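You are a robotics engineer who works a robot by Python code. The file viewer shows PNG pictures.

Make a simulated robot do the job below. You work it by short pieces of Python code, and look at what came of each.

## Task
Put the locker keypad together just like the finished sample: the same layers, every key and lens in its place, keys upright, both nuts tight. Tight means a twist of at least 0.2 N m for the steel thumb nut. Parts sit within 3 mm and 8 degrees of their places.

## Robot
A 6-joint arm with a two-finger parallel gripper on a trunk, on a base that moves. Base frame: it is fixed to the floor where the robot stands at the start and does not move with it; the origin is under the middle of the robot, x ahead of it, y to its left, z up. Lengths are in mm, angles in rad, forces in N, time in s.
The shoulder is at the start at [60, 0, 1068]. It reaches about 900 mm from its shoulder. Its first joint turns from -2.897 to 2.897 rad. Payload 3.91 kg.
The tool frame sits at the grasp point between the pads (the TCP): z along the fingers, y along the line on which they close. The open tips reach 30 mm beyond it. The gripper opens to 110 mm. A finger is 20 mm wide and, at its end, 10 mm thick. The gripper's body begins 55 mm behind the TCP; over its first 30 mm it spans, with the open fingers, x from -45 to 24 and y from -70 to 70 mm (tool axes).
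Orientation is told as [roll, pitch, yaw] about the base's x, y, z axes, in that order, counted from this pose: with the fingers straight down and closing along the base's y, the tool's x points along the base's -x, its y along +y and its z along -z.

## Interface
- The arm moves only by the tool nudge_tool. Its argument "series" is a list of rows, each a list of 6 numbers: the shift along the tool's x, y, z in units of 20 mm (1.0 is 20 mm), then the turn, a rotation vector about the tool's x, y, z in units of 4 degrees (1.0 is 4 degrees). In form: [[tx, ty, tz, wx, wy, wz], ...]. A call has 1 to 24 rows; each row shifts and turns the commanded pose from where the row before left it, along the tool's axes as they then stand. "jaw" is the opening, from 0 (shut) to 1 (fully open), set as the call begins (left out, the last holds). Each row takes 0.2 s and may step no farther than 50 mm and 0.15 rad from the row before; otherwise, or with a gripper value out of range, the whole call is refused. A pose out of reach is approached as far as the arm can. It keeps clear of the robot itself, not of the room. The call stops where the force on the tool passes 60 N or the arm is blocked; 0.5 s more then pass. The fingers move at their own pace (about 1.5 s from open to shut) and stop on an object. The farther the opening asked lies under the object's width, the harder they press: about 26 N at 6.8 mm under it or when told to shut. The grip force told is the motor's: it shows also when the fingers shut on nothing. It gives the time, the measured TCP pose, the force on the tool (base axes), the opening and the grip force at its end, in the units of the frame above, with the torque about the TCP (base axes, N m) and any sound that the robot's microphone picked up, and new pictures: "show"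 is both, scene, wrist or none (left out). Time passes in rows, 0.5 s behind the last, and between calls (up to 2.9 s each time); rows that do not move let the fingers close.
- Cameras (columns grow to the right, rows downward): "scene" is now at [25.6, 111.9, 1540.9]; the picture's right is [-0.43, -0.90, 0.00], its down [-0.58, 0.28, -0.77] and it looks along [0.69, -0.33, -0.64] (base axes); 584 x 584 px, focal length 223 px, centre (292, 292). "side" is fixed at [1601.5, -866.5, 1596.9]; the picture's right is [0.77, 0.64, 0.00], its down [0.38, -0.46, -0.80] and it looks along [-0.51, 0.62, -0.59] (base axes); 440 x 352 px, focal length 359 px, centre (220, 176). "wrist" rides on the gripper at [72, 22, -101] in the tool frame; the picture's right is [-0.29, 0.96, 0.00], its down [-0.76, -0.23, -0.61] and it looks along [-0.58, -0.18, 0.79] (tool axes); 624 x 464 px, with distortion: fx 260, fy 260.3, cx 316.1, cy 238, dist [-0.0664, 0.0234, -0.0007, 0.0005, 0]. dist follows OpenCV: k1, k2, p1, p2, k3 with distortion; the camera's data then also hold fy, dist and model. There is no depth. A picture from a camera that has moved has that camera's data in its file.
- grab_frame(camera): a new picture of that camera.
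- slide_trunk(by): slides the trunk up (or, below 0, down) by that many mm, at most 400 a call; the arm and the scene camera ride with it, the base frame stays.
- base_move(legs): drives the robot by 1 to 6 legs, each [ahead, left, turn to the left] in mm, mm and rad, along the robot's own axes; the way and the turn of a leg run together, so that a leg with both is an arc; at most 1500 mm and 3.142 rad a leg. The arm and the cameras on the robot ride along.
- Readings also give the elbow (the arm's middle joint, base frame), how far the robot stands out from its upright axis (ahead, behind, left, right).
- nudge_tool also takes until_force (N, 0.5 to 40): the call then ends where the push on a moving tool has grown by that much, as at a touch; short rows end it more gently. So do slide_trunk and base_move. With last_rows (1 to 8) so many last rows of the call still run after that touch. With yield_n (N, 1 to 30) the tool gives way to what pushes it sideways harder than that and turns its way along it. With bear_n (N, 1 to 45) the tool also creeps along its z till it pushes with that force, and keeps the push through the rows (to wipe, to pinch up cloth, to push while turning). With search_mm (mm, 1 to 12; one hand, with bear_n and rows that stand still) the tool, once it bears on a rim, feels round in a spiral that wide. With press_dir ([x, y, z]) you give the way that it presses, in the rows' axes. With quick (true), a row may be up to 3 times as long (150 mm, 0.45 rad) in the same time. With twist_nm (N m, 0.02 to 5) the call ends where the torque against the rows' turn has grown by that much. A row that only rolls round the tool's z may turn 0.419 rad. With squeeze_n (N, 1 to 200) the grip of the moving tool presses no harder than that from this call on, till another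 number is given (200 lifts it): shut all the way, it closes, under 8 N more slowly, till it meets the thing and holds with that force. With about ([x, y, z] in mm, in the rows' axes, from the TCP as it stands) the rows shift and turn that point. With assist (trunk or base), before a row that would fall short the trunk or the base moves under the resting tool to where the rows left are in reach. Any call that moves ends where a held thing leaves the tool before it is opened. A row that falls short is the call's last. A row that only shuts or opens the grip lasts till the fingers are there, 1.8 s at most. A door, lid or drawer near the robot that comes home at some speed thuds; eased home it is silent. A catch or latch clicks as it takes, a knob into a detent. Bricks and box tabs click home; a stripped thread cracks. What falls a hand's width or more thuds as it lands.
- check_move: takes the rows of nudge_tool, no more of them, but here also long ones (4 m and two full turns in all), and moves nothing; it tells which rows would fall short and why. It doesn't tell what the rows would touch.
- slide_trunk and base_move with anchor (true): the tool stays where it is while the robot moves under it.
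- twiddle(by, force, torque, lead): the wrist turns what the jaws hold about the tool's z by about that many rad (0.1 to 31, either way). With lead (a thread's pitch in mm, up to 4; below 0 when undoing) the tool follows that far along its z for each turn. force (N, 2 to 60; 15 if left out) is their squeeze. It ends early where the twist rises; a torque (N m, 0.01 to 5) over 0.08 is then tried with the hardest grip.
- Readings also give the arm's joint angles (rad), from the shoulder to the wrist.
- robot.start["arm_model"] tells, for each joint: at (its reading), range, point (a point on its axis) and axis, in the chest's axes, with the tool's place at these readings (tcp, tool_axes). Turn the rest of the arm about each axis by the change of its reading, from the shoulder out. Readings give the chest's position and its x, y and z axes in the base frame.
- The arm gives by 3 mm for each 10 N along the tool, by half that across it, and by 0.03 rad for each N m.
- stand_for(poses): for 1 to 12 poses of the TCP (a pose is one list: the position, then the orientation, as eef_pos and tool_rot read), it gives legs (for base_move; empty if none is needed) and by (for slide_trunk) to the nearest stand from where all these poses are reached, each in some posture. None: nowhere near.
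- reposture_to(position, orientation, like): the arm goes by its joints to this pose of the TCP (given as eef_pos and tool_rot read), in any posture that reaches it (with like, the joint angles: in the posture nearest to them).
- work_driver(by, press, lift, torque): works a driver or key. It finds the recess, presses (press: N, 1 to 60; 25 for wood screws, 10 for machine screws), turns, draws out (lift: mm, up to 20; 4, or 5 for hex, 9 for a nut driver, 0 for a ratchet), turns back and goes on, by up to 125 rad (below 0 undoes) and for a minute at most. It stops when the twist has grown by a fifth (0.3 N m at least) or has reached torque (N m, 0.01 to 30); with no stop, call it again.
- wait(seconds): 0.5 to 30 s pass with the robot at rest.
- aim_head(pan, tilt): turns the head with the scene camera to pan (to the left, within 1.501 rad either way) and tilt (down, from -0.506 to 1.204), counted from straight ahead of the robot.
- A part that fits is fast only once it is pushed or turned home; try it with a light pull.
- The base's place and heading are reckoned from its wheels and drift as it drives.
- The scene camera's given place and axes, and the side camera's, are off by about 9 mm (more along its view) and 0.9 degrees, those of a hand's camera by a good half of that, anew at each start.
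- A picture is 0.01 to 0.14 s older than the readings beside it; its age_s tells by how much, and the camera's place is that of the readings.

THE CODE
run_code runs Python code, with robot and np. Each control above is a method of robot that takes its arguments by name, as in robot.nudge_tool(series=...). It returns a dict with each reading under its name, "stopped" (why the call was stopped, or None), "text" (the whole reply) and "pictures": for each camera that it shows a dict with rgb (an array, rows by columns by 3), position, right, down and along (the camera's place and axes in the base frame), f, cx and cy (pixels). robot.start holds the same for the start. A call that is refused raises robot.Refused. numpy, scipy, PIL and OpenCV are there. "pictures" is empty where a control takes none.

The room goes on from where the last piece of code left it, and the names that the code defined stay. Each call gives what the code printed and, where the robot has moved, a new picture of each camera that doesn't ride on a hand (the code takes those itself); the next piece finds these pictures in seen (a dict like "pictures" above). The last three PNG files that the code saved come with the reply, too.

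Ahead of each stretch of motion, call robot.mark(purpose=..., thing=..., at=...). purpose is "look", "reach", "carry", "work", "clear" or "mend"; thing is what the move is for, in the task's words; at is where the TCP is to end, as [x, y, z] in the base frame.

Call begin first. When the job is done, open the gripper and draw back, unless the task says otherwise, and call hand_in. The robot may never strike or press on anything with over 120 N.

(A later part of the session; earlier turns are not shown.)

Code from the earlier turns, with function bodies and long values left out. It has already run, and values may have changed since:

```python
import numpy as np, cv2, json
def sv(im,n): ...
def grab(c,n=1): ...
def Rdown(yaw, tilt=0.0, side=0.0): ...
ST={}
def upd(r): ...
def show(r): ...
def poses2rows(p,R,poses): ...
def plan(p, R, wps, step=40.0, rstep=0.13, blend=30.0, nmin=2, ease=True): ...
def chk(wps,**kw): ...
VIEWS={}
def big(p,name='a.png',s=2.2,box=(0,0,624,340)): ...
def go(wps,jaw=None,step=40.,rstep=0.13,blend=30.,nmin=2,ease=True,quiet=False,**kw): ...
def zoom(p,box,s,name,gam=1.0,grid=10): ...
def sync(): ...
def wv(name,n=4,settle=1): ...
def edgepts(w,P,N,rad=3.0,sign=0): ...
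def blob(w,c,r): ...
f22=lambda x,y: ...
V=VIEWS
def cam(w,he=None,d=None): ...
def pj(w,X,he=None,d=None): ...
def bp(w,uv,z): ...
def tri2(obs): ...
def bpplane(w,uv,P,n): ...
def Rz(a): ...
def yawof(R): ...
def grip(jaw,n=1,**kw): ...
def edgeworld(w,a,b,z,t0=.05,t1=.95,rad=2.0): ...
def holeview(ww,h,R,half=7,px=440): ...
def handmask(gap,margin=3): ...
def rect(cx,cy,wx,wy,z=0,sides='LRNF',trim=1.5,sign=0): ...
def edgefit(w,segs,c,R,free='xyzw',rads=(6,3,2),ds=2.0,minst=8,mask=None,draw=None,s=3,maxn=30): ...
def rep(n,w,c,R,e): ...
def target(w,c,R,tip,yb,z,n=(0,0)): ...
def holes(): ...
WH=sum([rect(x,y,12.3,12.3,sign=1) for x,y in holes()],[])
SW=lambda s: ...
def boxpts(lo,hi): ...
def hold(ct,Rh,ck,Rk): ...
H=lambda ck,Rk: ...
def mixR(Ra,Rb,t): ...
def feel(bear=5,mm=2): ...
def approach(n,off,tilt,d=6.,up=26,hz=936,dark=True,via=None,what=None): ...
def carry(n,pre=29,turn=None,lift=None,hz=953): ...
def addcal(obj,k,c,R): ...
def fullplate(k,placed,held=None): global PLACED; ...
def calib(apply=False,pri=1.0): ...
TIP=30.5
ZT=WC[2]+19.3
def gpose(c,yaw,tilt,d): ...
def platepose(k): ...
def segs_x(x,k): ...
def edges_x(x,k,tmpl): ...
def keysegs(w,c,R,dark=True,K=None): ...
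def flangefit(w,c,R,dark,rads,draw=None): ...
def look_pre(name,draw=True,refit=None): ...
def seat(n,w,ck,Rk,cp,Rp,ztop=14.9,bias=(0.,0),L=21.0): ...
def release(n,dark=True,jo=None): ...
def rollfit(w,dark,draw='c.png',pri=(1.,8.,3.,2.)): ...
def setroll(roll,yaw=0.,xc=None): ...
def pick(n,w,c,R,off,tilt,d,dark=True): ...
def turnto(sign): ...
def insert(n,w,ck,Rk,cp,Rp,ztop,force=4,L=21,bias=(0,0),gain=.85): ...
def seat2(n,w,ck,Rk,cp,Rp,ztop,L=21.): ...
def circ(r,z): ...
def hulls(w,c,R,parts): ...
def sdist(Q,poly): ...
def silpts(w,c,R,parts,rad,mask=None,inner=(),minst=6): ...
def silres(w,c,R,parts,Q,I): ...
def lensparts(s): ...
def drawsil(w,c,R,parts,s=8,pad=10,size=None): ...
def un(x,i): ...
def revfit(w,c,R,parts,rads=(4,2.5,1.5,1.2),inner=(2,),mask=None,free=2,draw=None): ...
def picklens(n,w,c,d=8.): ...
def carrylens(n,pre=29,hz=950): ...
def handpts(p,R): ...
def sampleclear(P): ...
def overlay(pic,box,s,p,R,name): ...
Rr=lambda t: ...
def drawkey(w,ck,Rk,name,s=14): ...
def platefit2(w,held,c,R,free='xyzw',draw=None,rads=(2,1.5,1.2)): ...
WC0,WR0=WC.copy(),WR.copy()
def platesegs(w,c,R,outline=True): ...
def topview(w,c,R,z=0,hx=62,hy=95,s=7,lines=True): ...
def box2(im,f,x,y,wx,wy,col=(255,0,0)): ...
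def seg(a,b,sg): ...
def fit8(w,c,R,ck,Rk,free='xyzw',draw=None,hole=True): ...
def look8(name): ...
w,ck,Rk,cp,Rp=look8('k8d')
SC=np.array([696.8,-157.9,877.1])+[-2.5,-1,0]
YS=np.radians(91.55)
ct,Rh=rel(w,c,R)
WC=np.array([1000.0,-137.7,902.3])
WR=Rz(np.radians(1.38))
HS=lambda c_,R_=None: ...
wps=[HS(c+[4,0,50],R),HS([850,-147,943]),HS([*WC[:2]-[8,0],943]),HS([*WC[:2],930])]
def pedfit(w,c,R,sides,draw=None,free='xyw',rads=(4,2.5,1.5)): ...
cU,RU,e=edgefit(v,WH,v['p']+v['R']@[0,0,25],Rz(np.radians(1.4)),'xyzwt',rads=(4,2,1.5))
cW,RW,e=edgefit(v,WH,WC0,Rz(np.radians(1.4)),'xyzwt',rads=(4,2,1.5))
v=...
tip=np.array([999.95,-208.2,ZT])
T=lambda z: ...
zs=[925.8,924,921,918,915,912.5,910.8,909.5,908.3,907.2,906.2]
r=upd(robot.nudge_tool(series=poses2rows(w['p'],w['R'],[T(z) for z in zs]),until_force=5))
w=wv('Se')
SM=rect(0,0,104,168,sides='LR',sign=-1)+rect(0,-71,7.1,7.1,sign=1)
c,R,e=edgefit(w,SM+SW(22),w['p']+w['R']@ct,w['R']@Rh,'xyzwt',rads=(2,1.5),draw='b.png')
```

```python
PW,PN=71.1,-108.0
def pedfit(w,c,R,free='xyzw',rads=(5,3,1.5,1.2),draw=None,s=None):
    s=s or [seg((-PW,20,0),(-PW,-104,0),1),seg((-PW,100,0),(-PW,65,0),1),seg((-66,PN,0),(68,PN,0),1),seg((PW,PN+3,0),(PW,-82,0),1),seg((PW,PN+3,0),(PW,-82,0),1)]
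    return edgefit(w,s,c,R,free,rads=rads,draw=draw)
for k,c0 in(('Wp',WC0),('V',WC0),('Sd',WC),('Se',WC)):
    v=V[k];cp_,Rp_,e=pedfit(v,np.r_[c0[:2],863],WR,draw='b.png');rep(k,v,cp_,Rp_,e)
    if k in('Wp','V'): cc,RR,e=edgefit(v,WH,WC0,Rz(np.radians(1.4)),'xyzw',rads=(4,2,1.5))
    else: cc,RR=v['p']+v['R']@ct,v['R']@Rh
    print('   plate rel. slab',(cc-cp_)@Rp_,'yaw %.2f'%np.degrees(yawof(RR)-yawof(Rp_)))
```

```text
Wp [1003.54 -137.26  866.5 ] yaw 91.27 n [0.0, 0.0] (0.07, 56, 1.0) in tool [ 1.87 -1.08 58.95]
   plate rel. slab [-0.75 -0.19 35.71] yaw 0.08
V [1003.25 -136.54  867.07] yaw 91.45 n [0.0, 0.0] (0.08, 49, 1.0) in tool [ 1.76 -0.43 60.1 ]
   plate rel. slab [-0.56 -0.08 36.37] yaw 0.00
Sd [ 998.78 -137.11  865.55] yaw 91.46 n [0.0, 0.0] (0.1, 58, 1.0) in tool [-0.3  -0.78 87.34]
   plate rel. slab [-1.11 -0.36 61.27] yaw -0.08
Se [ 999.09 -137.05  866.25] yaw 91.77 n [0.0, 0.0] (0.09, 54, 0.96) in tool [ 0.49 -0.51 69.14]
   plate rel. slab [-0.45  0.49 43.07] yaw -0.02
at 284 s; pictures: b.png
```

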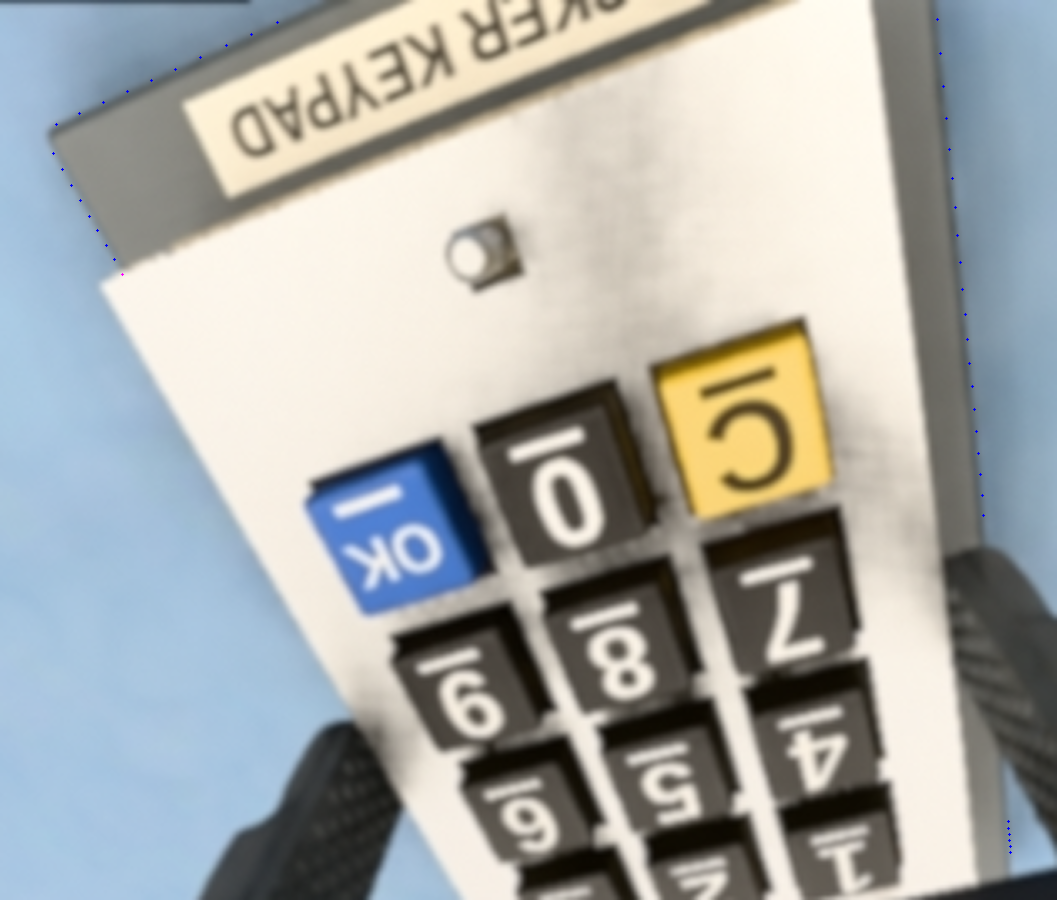

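```python
d=w['R'].T@np.array([.3,-1.1,0])/20
r=upd(robot.nudge_tool(series=[[*map(float,d),0,0,0]],until_force=6));show(r)
w=wv('Sf');cp_,Rp_,e=pedfit(w,np.r_[WC[:2],866],WR);print('plate rel. slab',(w['p']+w['R']@ct-cp_)@Rp_)
robot.mark(purpose='clear',thing='steel face plate',at=(ST['p']+[0,0,30]).tolist())
grip(1.0);w=wv('Sg');big(w)
cp_,Rp_,e=pedfit(w,np.r_[WC[:2],866],WR)
def steelfit(w,c,R,free='xyzwt',draw=None,rads=(4,2.5,1.5,1.2)):
    s=rect(0,0,104,168,sides='LR',sign=-1)+[seg((44,-84,0),(51,-84,0),-1)]*2
    for x_,y_ in holes(): s+=rect(x_,y_,22,22,sides='N',sign=1,trim=3)
    for x_,y_ in holes():
        if x_>-20: s+=rect(x_,y_,22,22,sides='L',sign=1,trim=3)
    return edgefit(w,s,c,R,free,rads=rads,draw=draw,maxn=24)
c,R,e=steelfit(w,w['p']+w['R']@ct-[0,0,2],w['R']@Rh,draw='b.png');rep('steel',w,c,R,e);print('plate rel. slab',(c-cp_)@Rp_,(R[:,2]@Rp_).round(4).tolist());sv(holeview(w,c+R@[0,-71,0],R),'c.png')
```

```text
t 284.1 p [998.4, -134.9, 934.9] rot [-0.003, 0.002, 1.597] F [-0.1, -1.9, 4.0] T [0.02, -0.23, -0.11] gap 103.2 gf 25.6 q [0.028, 1.03, 0.0, 0.881, -0.002, 1.23, -0.026] chest [998.1, -799.9, 1068.8] stop None
   >> joints allow a turn about the tool's z of: [2.967, -2.967]
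plate rel. slab [-0.47  0.42 43.2 ]
t 285.2 p [998.2, -134.9, 935.0] rot [-0.004, 0.004, 1.595] F [0.0, -0.1, 0.2] T [-0.01, 0.01, 0.03] gap 110.2 gf 0.1 q [0.026, 1.03, 0.0, 0.881, -0.005, 1.234, -0.023] chest [998.1, -799.6, 1068.7] stop None
   >> mean force: [-0.06, 0.03, -0.17]
   >> joints allow a turn about the tool's z of: [2.967, -2.967]
steel [1000.28 -137.03  908.57] yaw 91.29 n [-0.0048, -0.009] (0.17, 201, 0.88) in tool [ 0.16 -0.08 27.33]
plate rel. slab [-0.43  0.4  42.05] [-0.0051, -0.0089, 0.9999]
at 285 s; pictures: scene, side, a.png, b.png, c.png
```

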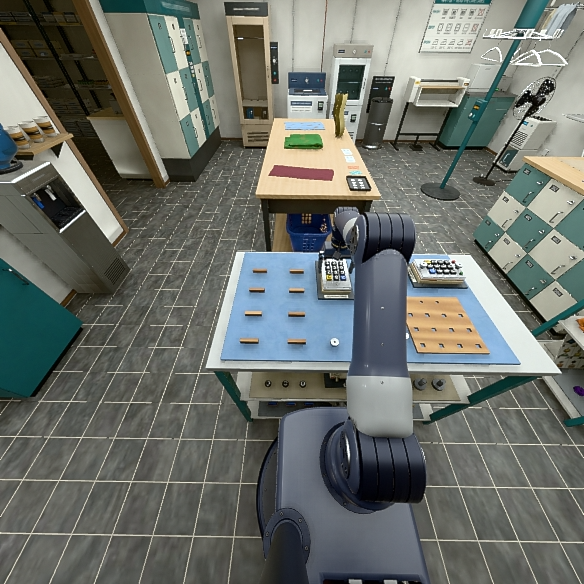

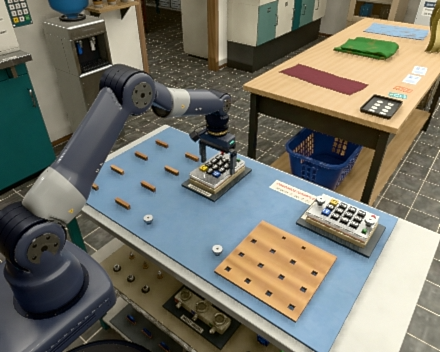

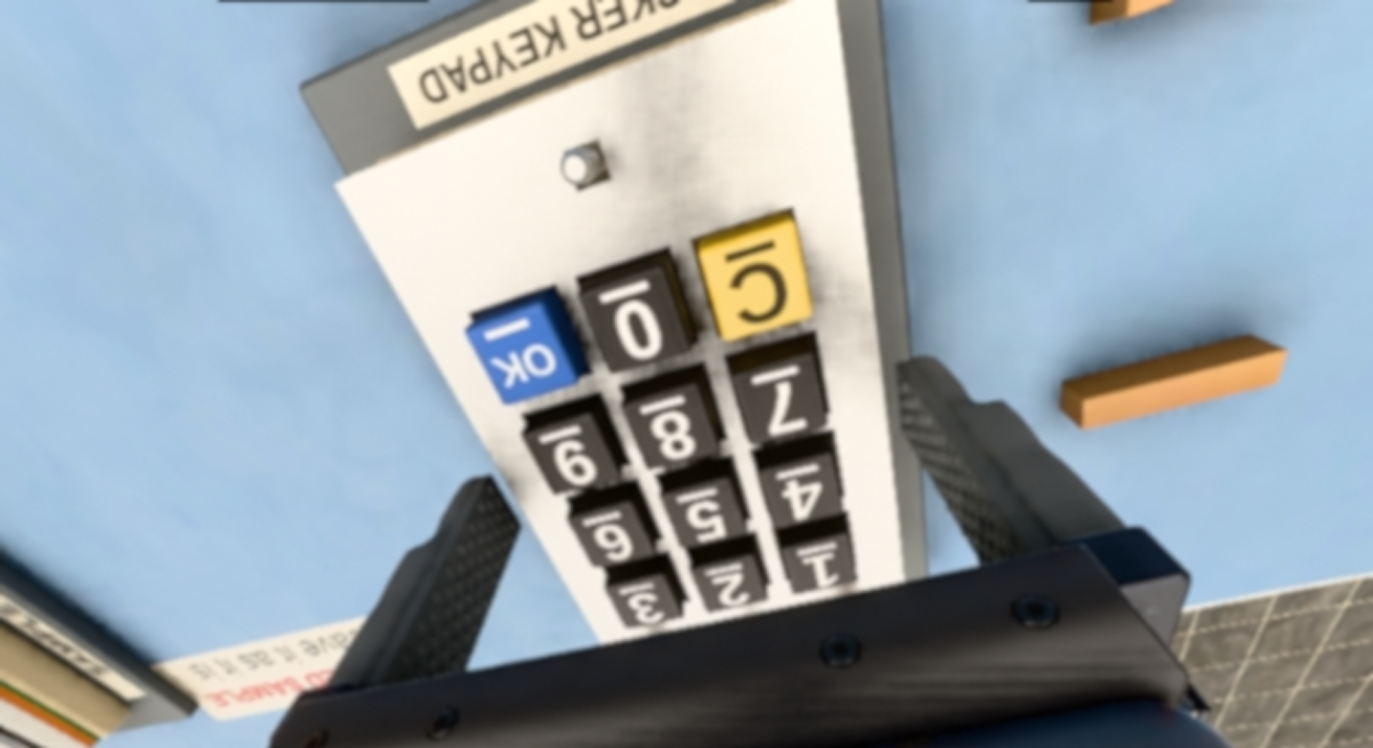

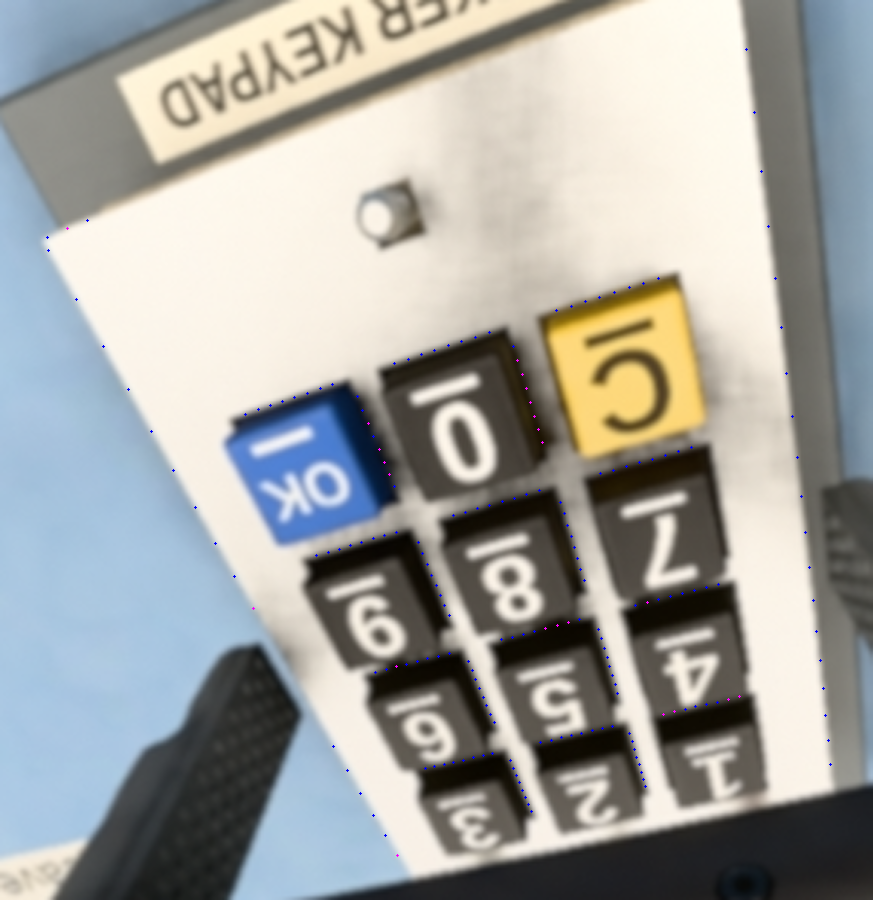

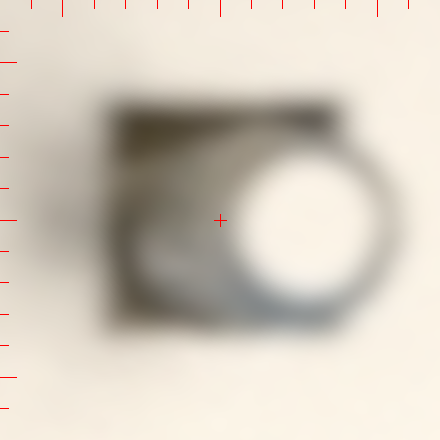

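```python
def profile(v,c,R,ys=((-82,-60),(-60,-40),(-40,-16),(28,45),(45,62))):
    out=[]
    for y0,y1 in ys:
        s=[seg((-52,y1,0),(-52,y0,0),-1),seg((52,y0,0),(52,y1,0),-1)]
        def res_(x):
            return None
        Q=[];m=handmask(v['gap'],2)
        for a,b,sg in s:
            M=a+(b-a)*np.linspace(0,1,16)[:,None];P=pj(v,M@R.T+c);N=pj(v,(M+[np.sign(a[0])*.1,0,0])@R.T+c)-P;Tn=pj(v,(M+[0,.1,0])@R.T+c)-P
            Tn/=np.linalg.norm(Tn,axis=1)[:,None];N_=np.c_[-Tn[:,1],Tn[:,0]];N_*=np.sign((N*N_).sum(1))[:,None]
            ok=(P[:,1]>4)&(m[np.clip(P[:,1].round().astype(int),0,463),P[:,0].round().astype(int)]==0)
            if ok.sum()<3: break
            q,st,_=edgepts(v,P[ok],N_[ok],1.5,-1);Q.append(np.median(((bp(v,q,c[2])-c)@R)[:,0]))
        if len(Q)==2:
            h=cam(v)[0][2]-c[2];out.append((int((y0+y1)/2),round(h-h*104/(Q[1]-Q[0]),2)))
    return out
for k in('Sa','Sc','Sd','Se','Sf','Sg'):
    v=V[k]
    if k=='Sa': cc,RR,e=edgefit(v,SW(22),SC,Rz(YS-np.pi/2),'xyzw',rads=(6,3,2,1.5))
    else: cc=v['p']+v['R']@ct;RR=v['R']@Rh
    cp_,Rp_,e=pedfit(v,np.r_[WC[:2],866],WR) if k>'Sc' else (np.zeros(3),0,0)
    print(k,'model z over slab %.2f'%(cc[2]-cp_[2]),'pitch %.4f'%-RR[1,2],profile(v,cc,Rz(yawof(RR)-np.pi/2)))
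zoom(V['kCb'],(90,0,230,250),4,'a.png',gam=1.6)
zoom(grab('side',10),(175,140,265,205),14,'b.png',gam=1.3)
zoom(V['A'],(200,140,440,290),5.5,'c.png',gam=1.3)
```

```text
Sa model z over slab 877.60 pitch -0.0000 [(-71, np.float64(-0.52)), (-50, np.float64(-0.41)), (-28, np.float64(-0.41)), (36, np.float64(0.26)), (53, np.float64(0.29))]
Sc model z over slab 877.91 pitch -0.0010 [(-71, np.float64(-0.27)), (-50, np.float64(-0.23)), (-28, np.float64(-0.25)), (36, np.float64(0.11)), (53, np.float64(0.07))]
Sd model z over slab 61.27 pitch -0.0010 [(-71, np.float64(-0.26)), (-50, np.float64(-0.25)), (-28, np.float64(-0.29)), (36, np.float64(0.08)), (53, np.float64(-0.01))]
Se model z over slab 43.07 pitch -0.0035 [(-71, np.float64(-0.22)), (-50, np.float64(-0.22)), (-28, np.float64(-0.31)), (36, np.float64(-0.11)), (53, np.float64(-0.23))]
Sf model z over slab 43.20 pitch -0.0020 [(-71, np.float64(-0.23)), (-50, np.float64(-0.25)), (-28, np.float64(-0.28)), (36, np.float64(0.02)), (53, np.float64(-0.05))]
Sg model z over slab 43.31 pitch -0.0029 [(-71, np.float64(-1.09)), (-50, np.float64(-1.21)), (-28, np.float64(-1.55)), (36, np.float64(-1.25)), (53, np.float64(-1.32))]
at 285 s; pictures: a.png, b.png, c.png
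```

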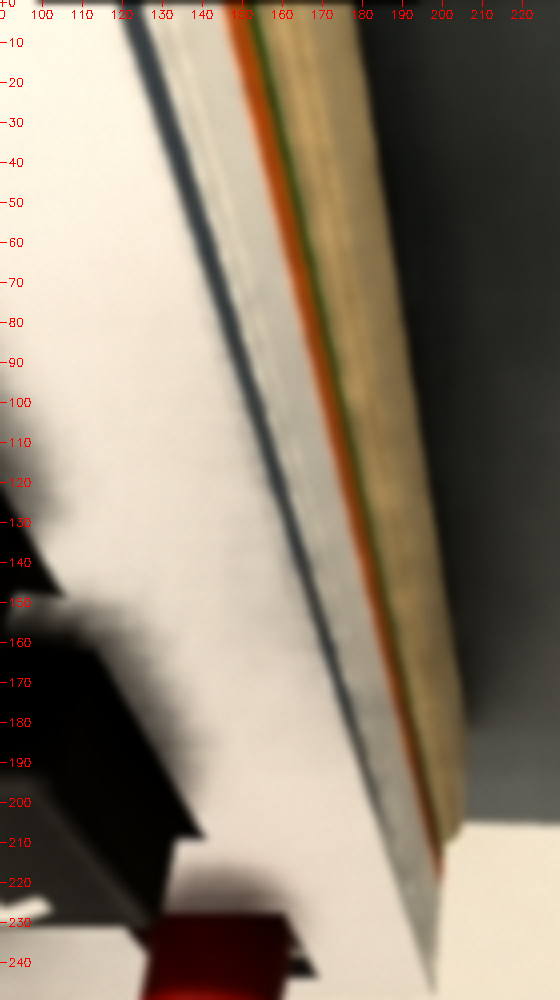

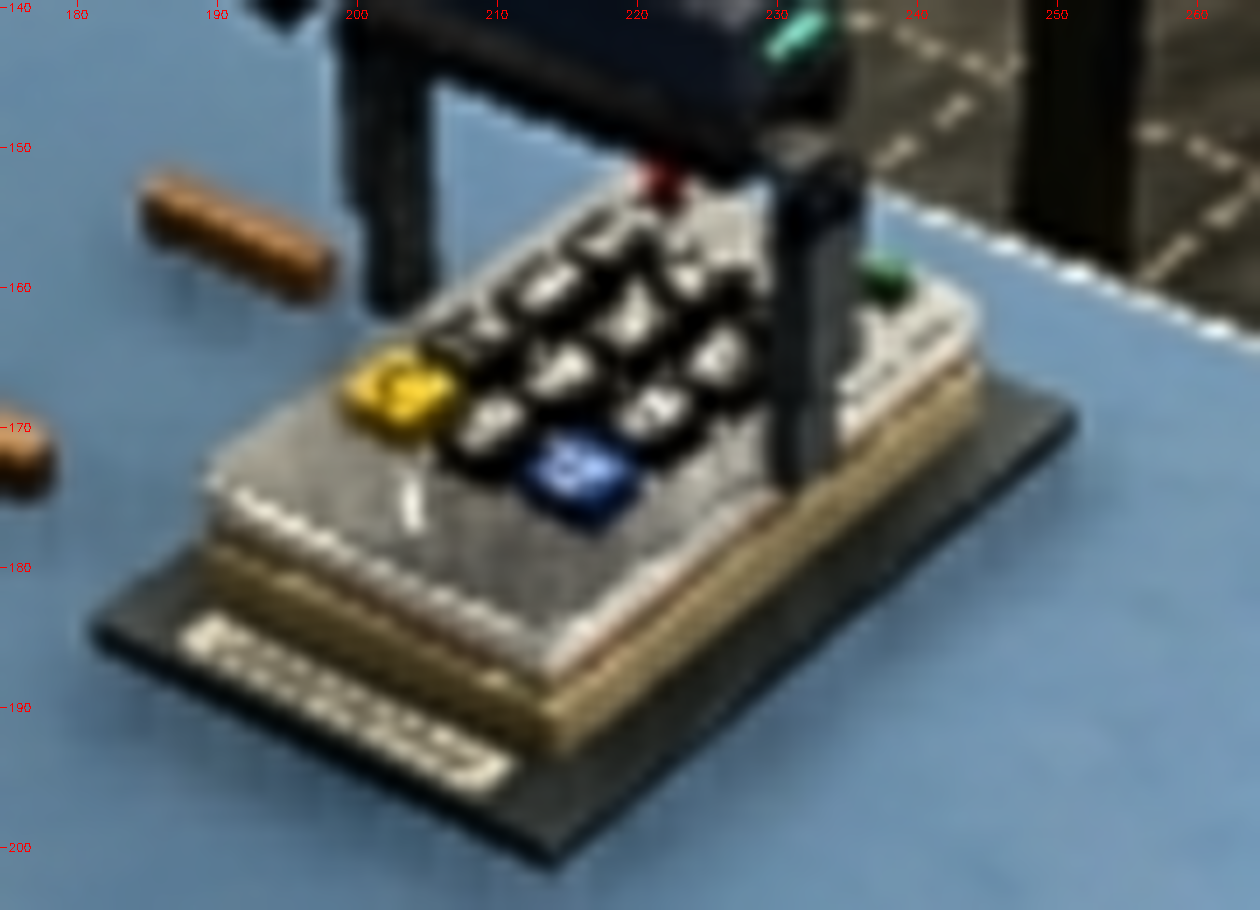

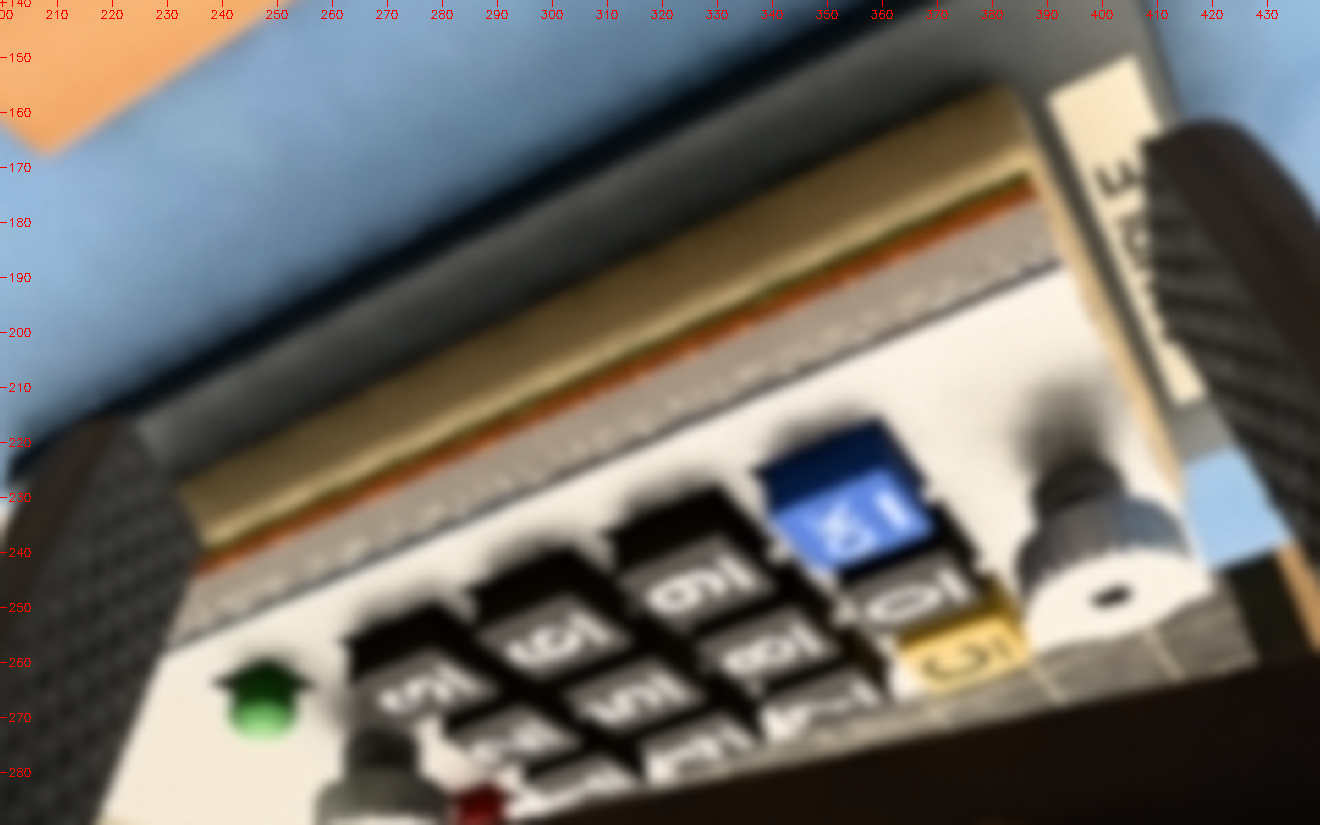

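```python
for k in('H','I','J','K','L','P','Q','Q2','Q3','R','V','Wp'):
    v=V[k];v['gap']=v.get('gap',104)
    try:
        cp_,Rp_,e=pedfit(v,np.r_[WC0[:2],866],WR,rads=(8,5,3,1.5,1.2))
        cc=np.r_[cp_[:2],v['p'][2]-25];sg=0
        cc,RR,e2=edgefit(v,rect(0,0,104,168,sides='LR')+rect(0,-71,6.9,6.9),cc,Rp_,'xyzw',rads=(4,2.5,1.5,1.2))
        print(k,'gap',v['gap'],'slab',cp_,e,'plate rel',((cc-cp_)@Rp_).round(2),e2,'in tool',(v['R'].T@(cc-v['p'])).round(1))
    except Exception as ex: print(k,ex)
# layers of the sample's side face
v=V['kCb'];cS=bp(v,(197,250),907.3);print(cS)
e1=bp(v,(122.5,4),907.3);d=(cS-e1)/np.linalg.norm(cS-e1);print(e1,d)
ss=np.arange(0,100,.25);zz=np.arange(912,880,-.04);Pw=e1+ss[None,:,None]*d+(zz[:,None,None]-907.3)*np.array([0,0,1.])
uv=pj(v,Pw).astype(np.float32);im=cv2.remap(v['rgb'],uv[...,0],uv[...,1],cv2.INTER_LANCZOS4)
for z in range(881,912): a_=int((912-z)/.04);cv2.line(im,(0,a_),(10,a_),(255,0,0),1);cv2.putText(im,str(z),(12,a_+4),0,.4,(255,0,0),1)
sv(im,'a.png')
```

```text
H gap 103.3 slab [1002.12 -136.92  865.23] (0.09, 56, 1.0) plate rel [-0.53  0.36 57.62] (0.15, 43, 0.91) in tool [ 0.7  0.  24. ]
I gap 103.3 slab [1001.5  -136.74  866.2 ] (0.07, 52, 1.0) plate rel [ 0.02 -0.78 43.8 ] (0.28, 43, 0.79) in tool [ 1.3 -0.  23.1]
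J gap 103.3 slab [1002.13 -136.96  866.33] (0.09, 51, 1.0) plate rel [ 0.31 -0.51 45.29] (0.19, 37, 0.7) in tool [ 1.3 -0.7 20.5]
K gap 103.3 slab [1002.01 -137.35  866.23] (0.09, 49, 1.0) plate rel [ 0.26 -0.7  31.2 ] (0.07, 42, 0.9) in tool [ 1.3 -0.4 22. ]
L gap 110.3 slab [1001.91 -137.24  866.31] (0.07, 57, 1.0) plate rel [ 0.3  -0.57 30.92] (0.15, 45, 0.89) in tool [ 1.  -0.3 22.4]
P gap 103.1 slab [1003.35 -136.71  866.33] (0.06, 55, 1.0) plate rel [-0.8  -0.15 47.27] (0.08, 43, 0.93) in tool [ 1.2  0.2 24.7]
Q gap 103.1 slab [1002.11 -136.5   864.7 ] (0.08, 55, 1.0) plate rel [-1.17 -0.28 46.57] (0.07, 43, 0.95) in tool [ 1.3  0.2 24.8]
Q2 gap 103.1 slab [1002.65 -136.42  866.82] (0.11, 55, 1.0) plate rel [-0.98 -0.03 45.41] (0.2, 44, 0.93) in tool [ 1.3  0.2 25.3]
Q3 gap 103.1 slab [1002.26 -136.89  865.98] (0.04, 49, 1.0) plate rel [-0.66 -0.   29.4 ] (0.26, 43, 0.81) in tool [ 1.2 -0.  24.7]
R gap 110.2 slab [1002.8  -137.42  866.45] (0.07, 58, 1.0) plate rel [-0.77 -0.01 28.15] (0.13, 51, 0.92) in tool [ 1.  -0.9 25.3]
V gap 103.8 slab [1003.24 -136.55  867.06] (0.09, 50, 1.0) plate rel [-0.61 -0.08 39.26] (0.15, 42, 0.93) in tool [ 1.6  0.1 20.8]
Wp gap 110.1 slab [1003.54 -137.26  866.5 ] (0.07, 56, 1.0) plate rel [-0.85 -0.21 38.94] (0.06, 44, 0.93) in tool [ 1.8 -0.4 20. ]
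[1514.4   -43.51  907.3 ]
[1423.67  -44.49  907.3 ] [1.   0.01 0.  ]
at 285 s; pictures: a.png
```

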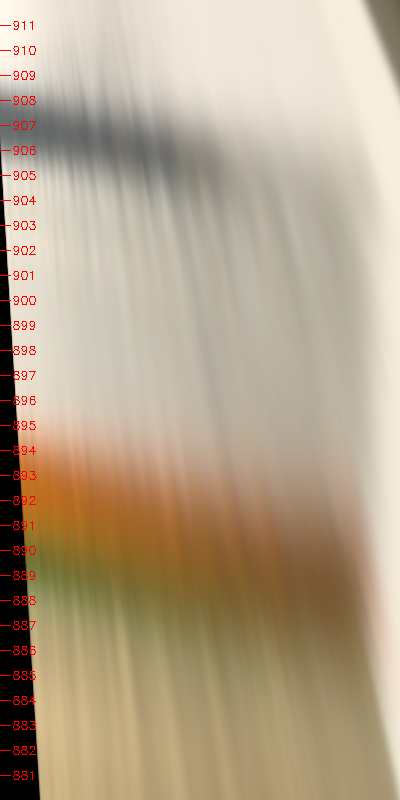

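```python
NP={'n1':np.array([979,-430,880.5]),'n2':np.array([1214,-391,880.5])}
tiles=[];NO=[]
for k,v in VIEWS.items():
    if 'p' not in v: continue
    for n,P in NP.items():
        o,C=cam(v);z=((P-o)@C)[2];u=pj(v,P)
        if z>0 and 25<u[0]<600 and 25<u[1]<440 and handmask(v.get('gap',30))[int(u[1]),int(u[0])]==0 and np.linalg.norm(P-o)<330:
            print(k,n,u.round(),round(np.linalg.norm(P-o)),round(z),(o-P).round());NO.append((k,n))
            u=pj(v,P-[0,0,8]).round().astype(int);x0=int(np.clip(u[0]-40,0,544));y0=int(np.clip(u[1]-40,0,384));t=zoom(v,(x0,y0,x0+80,y0+80),4,None);cv2.putText(t,k+n,(150,310),0,.6,(255,0,0),2);tiles.append(t)
tiles=tiles[-12:]
while len(tiles)%4: tiles.append(np.zeros_like(tiles[0]))
sv(np.vstack([np.hstack(tiles[i:i+4]) for i in range(0,len(tiles),4)]),'a.png')
zoom(V['kCb'],(0,210,110,320),7,'b.png',gam=.8)
```

```text
D n1 [152. 170.] 243 199 [-146.  -41.  190.]
E n1 [ 88. 169.] 200 145 [-143.  -19.  139.]
F n1 [ 69. 178.] 191 133 [-142.  -18.  126.]
k8a n2 [466.  63.] 171 126 [ 49.  58. 153.]
k8b n1 [598. 306.] 325 211 [281.  97. 133.]
k8b n2 [485.  60.] 152 108 [ 46.  58. 133.]
at 285 s; pictures: a.png, b.png
```

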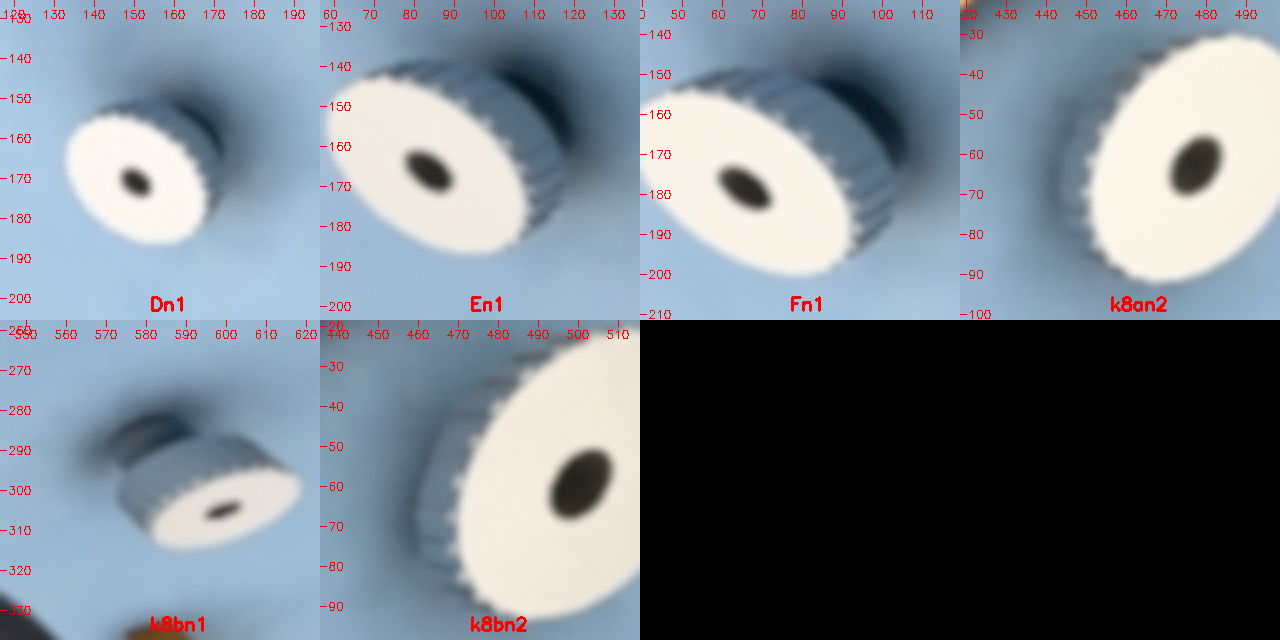

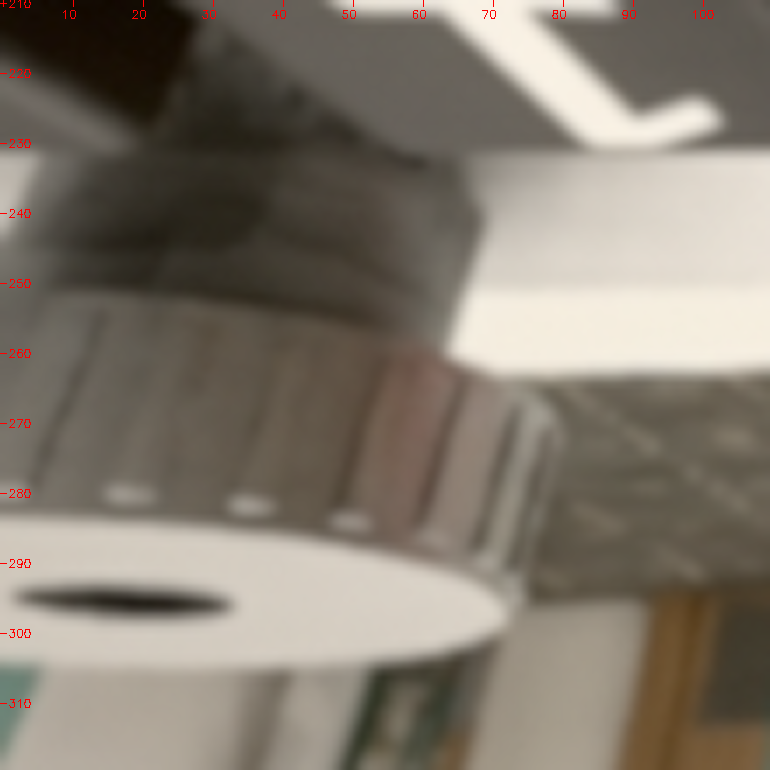

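```python
H1={'D':(149.2,170.7),'E':(85,166),'F':(65.7,178.3)}
H1={k:blob(V[k],u,10) for k,u in H1.items()}
print('n1 old',tri2([(V[k],u) for k,u in H1.items()]))
H1n={'k8a':blob(V['k8a'],(1264/2.2,635/2.2),5),'k8b':blob(V['k8b'],(598.6,304.7),6),'k8c':blob(V['k8c'],(49/2.2,493/2.2),6)}
print('n1 new',tri2([(V[k],u) for k,u in H1n.items()]))
H2={'k8a':blob(V['k8a'],(477,62.5),12),'k8b':blob(V['k8b'],(500,58),14)}
print('n2',tri2([(V[k],u) for k,u in H2.items()]),[bp(V[k],u,881) for k,u in H2.items()])
def nutparts(s):
    rt,rh,hh,rc,H_,ro=s
    return [[(rt,0),(rh,-1),(rh,-hh)],[(rc,-hh),(rc,-H_)],[(rt,0)],[(ro,0)]]
ob=[('D',H1['D']),('E',H1['E']),('F',H1['F']),('k8a',H1n['k8a']),('k8b',H1n['k8b']),('k8c',H1n['k8c']),('k8a',H2['k8a']),('k8b',H2['k8b'])]
NS=np.array([13,13.7,10,8,22,3.]);ZN=881.2
t=[drawsil(V[k],bp(V[k],u,ZN),np.eye(3),nutparts(NS),4,size=42) for k,u in ob]
sv(np.vstack([np.hstack(t[:4]),np.hstack(t[4:])]),'a.png')
us=[blob(V['kCa'],(83,171),14),(18.5,295.7)]
Xs,e=tri2([(V['kCa'],us[0]),(V['kCb'],us[1])]);print('sample nut',Xs,e)
sv(np.hstack([drawsil(V[k],bp(V[k],u,Xs[2]) if k=='kCa' else Xs,np.eye(3),nutparts(NS),5,size=62) for k,u in zip(('kCa','kCb'),us)]),'b.png')
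```

```text
n1 old (array([ 979.15, -430.92,  882.03]), [0.84, 1.21, 0.44])
n1 new (array([ 977.48, -431.04,  879.05]), [0.8, 0.63, 0.18])
n2 (array([1215.81, -389.77,  895.09]), [0.16, 0.16]) [array([1211.15, -395.6 ,  881.  ]), array([1210.41, -396.42,  881.  ])]
sample nut [1503.76  -96.2   927.85] [0.24, 0.24]
at 285 s; pictures: a.png, b.png
```

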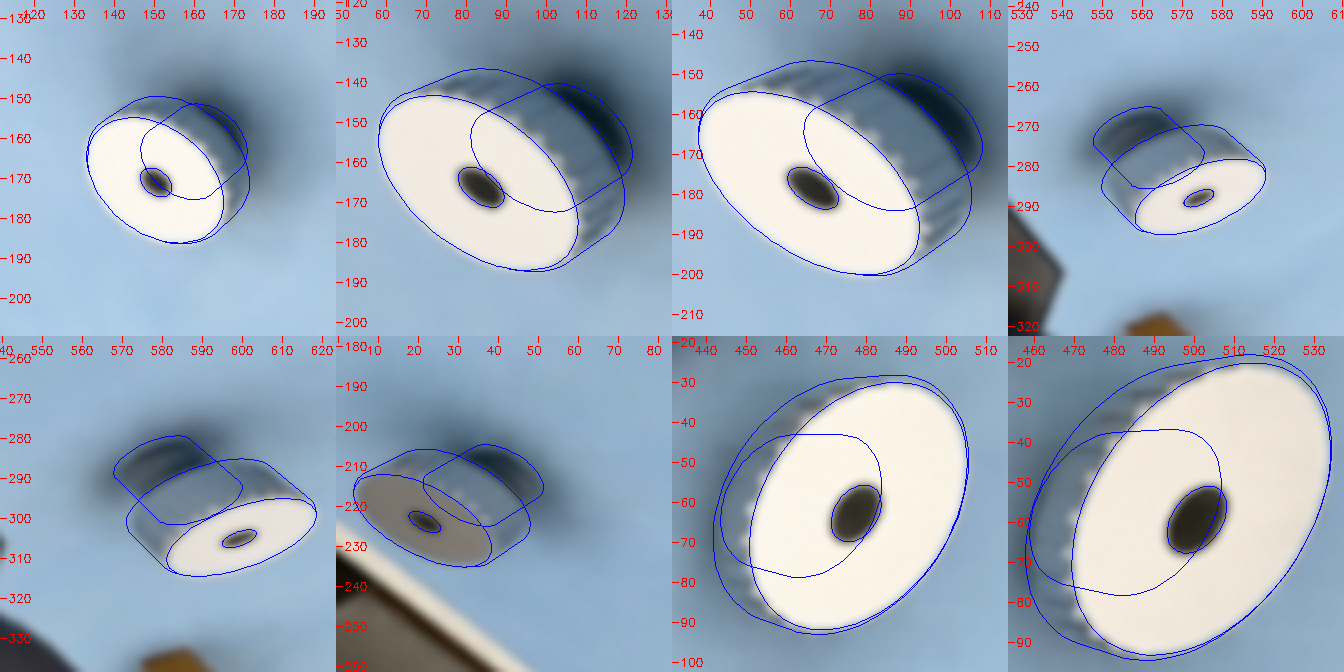

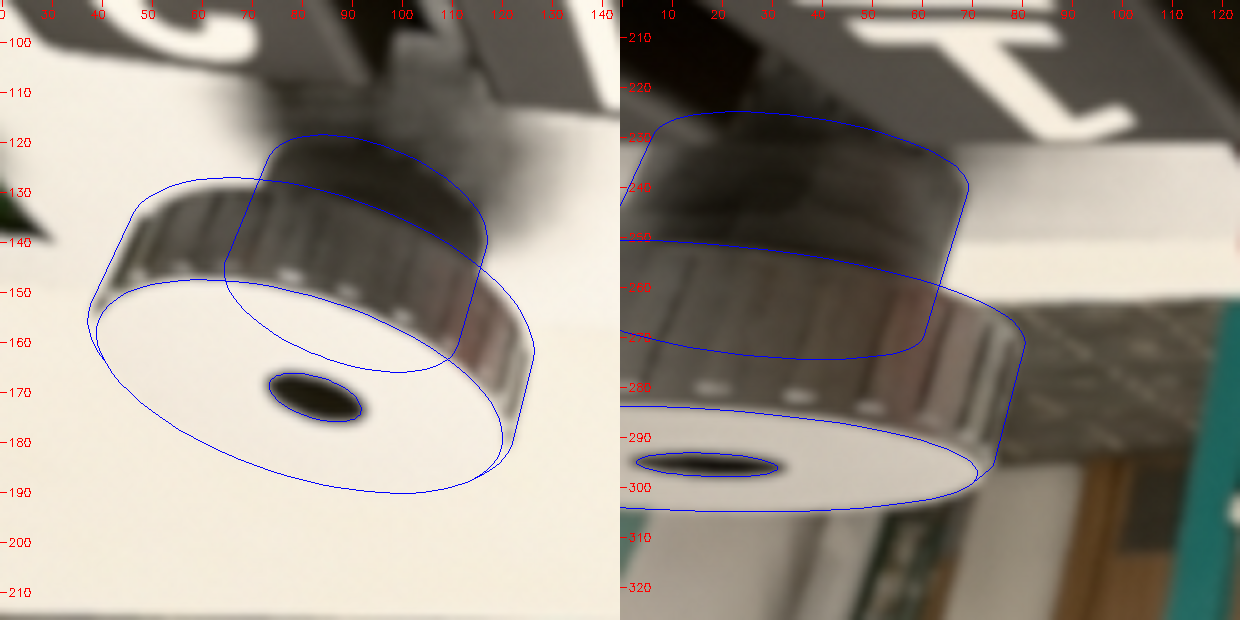

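```python
NS=np.array([13,13.4,9.7,7.8,21.3,3.05]);ZN=880.3
N1=np.array([977.6,-431,ZN]);Y1=np.radians(171)
sync();p,R=ST['p'],ST['R']
wps=[(p+[0,0,36],R),(np.r_[N1[:2]+[3,45],958],Rdown(np.radians(160))),(N1+[0,0,TIP+20],Rdown(Y1))]
ps=plan(p,R,wps,blend=25);rows=poses2rows(p,R,ps+[(N1+[0,0,TIP-8.5],Rdown(Y1))]);t=robot.check_move(series=rows)['text'];print(len(rows),t)
if 'every row is in reach' in t:
    robot.mark(purpose='reach',thing='thumb nut',at=(N1+[0,0,TIP-8.5]).tolist())
    go(wps,blend=25);w=wv('N1a');big(w)
    def nutfit(w,c,R=np.eye(3),free=2,draw='b.png',rads=(3,2,1.5),mask=None):
        u=blob(w,pj(w,c),7);c=bpplane(w,u,c,R[:,2]).reshape(3)
        return revfit(w,c,R,[[(NS[0],0)],[(NS[5],0)]],rads,inner=(0,1),free=free,draw=draw,mask=mask)
    for fr in(2,3): c,e=nutfit(w,N1,free=fr);print(c,e,w['R'].T@(c-w['p']))
```

```text
14 every row is in reach
t 289.0 p [977.9, -429.5, 927.1] rot [-0.005, -0.015, 2.983] F [0.7, -0.5, -0.4] T [0.01, 0.02, 0.0] gap 110.2 gf 0.1 q [-0.028, 0.421, 0.0, 2.044, 0.019, 0.67, -1.375] chest [998.5, -799.5, 1068.9] stop None
   >> joints allow a turn about the tool's z of: [4.363, -1.571]
   err [ 0.3  1.5 -3.7] [ 0.42  0.8  -0.09]
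[ 979.91 -431.17  880.3 ] (0.26, 99, 0.98) [ 1.11  0.12 47.02]
[ 980.76 -431.59  882.15] (0.09, 100, 1.0) [ 2.    0.39 45.16]
at 289 s; pictures: scene, side, a.png, b.png
```

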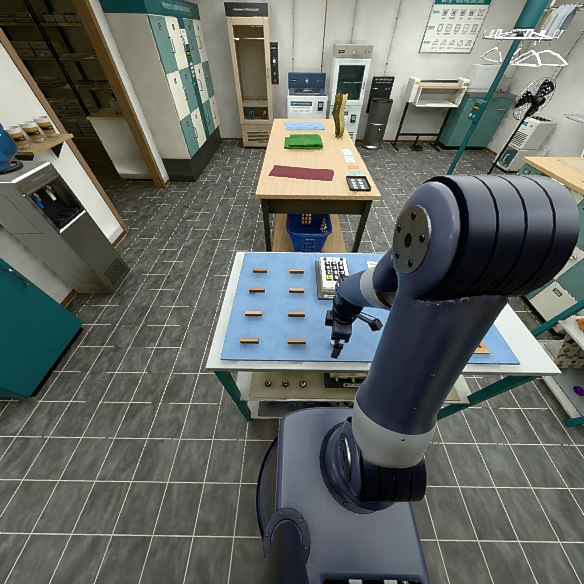

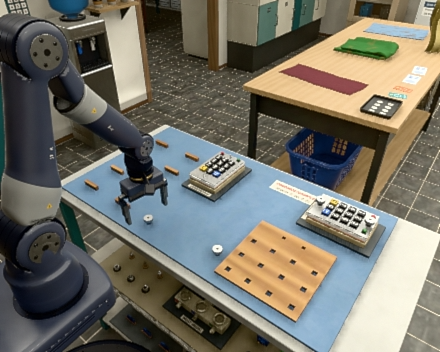

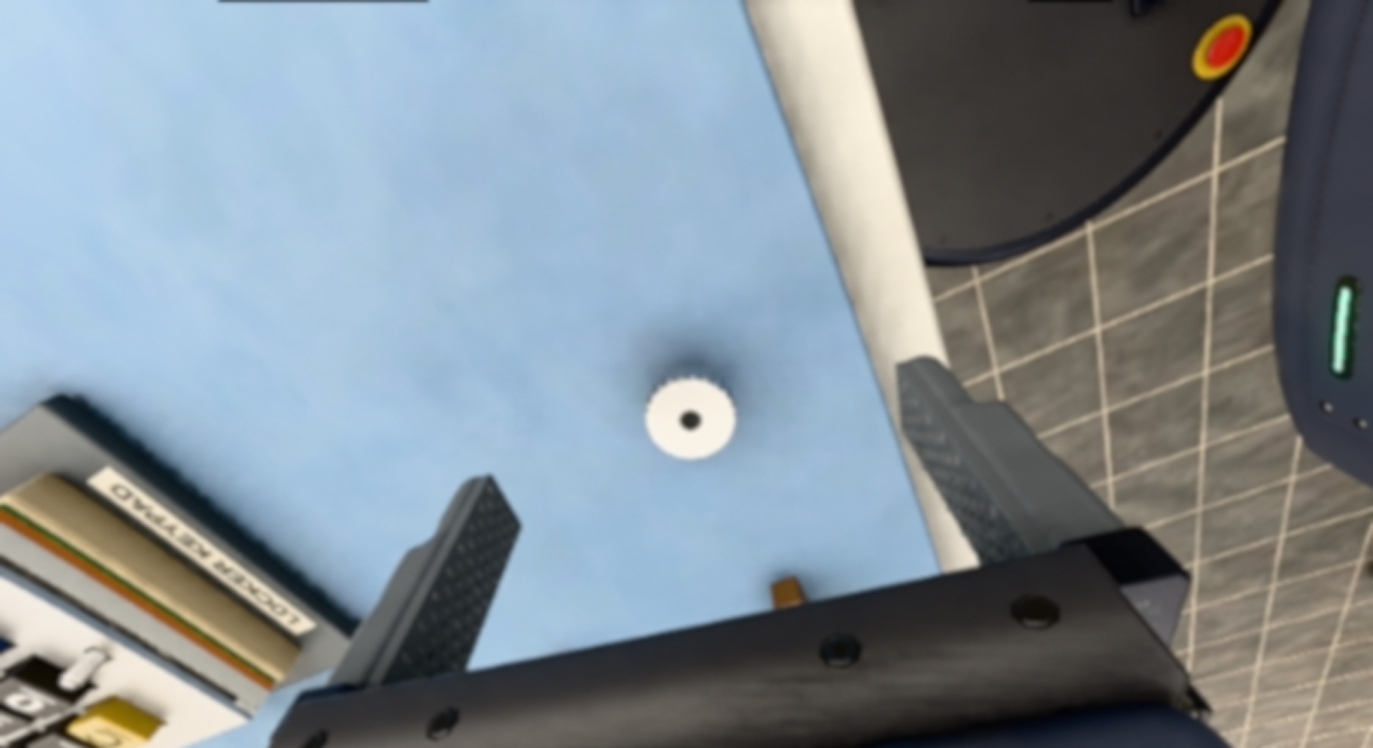

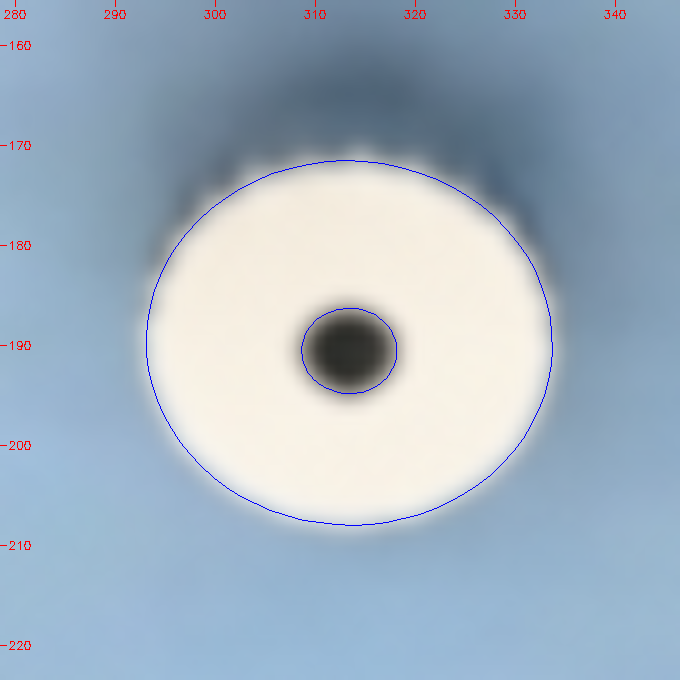

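```python
c,e=nutfit(w,np.r_[c[:2],881.6]);print(c)
g=c+[0,0,TIP-8.5];Rg=Rdown(Y1)
r=go([(g+[0,0,14],Rg),(g,Rg)],jaw=40/110,step=7,blend=3,until_force=5)
w=wv('N1b')
for fr in(2,3): c2,e=nutfit(w,np.r_[c[:2],w['p'][2]-22],free=fr);print(c2,e,w['R'].T@(c2-w['p']))
```

```text
[ 980.51 -431.47  881.6 ]
t 290.4 p [977.5, -429.4, 902.3] rot [0.003, 0.005, 2.987] F [-0.3, 0.5, -0.6] T [-0.04, 0.01, 0.01] gap 39.8 gf 0.1 q [-0.038, 0.494, 0.0, 2.053, -0.007, 0.599, -1.344] chest [998.4, -799.4, 1068.9] stop None
   >> joints allow a turn about the tool's z of: [4.363, -1.571]
   err [-3.01  2.07 -1.3 ] [-0.21 -0.26  0.14]
[ 979.64 -431.06  879.78] (0.17, 110, 0.97) [ 0.53 -0.4  22.  ]
[ 979.28 -430.87  879.1 ] (0.11, 110, 0.97) [ 0.13 -0.53 22.67]
at 290 s; pictures: scene, side, b.png
```

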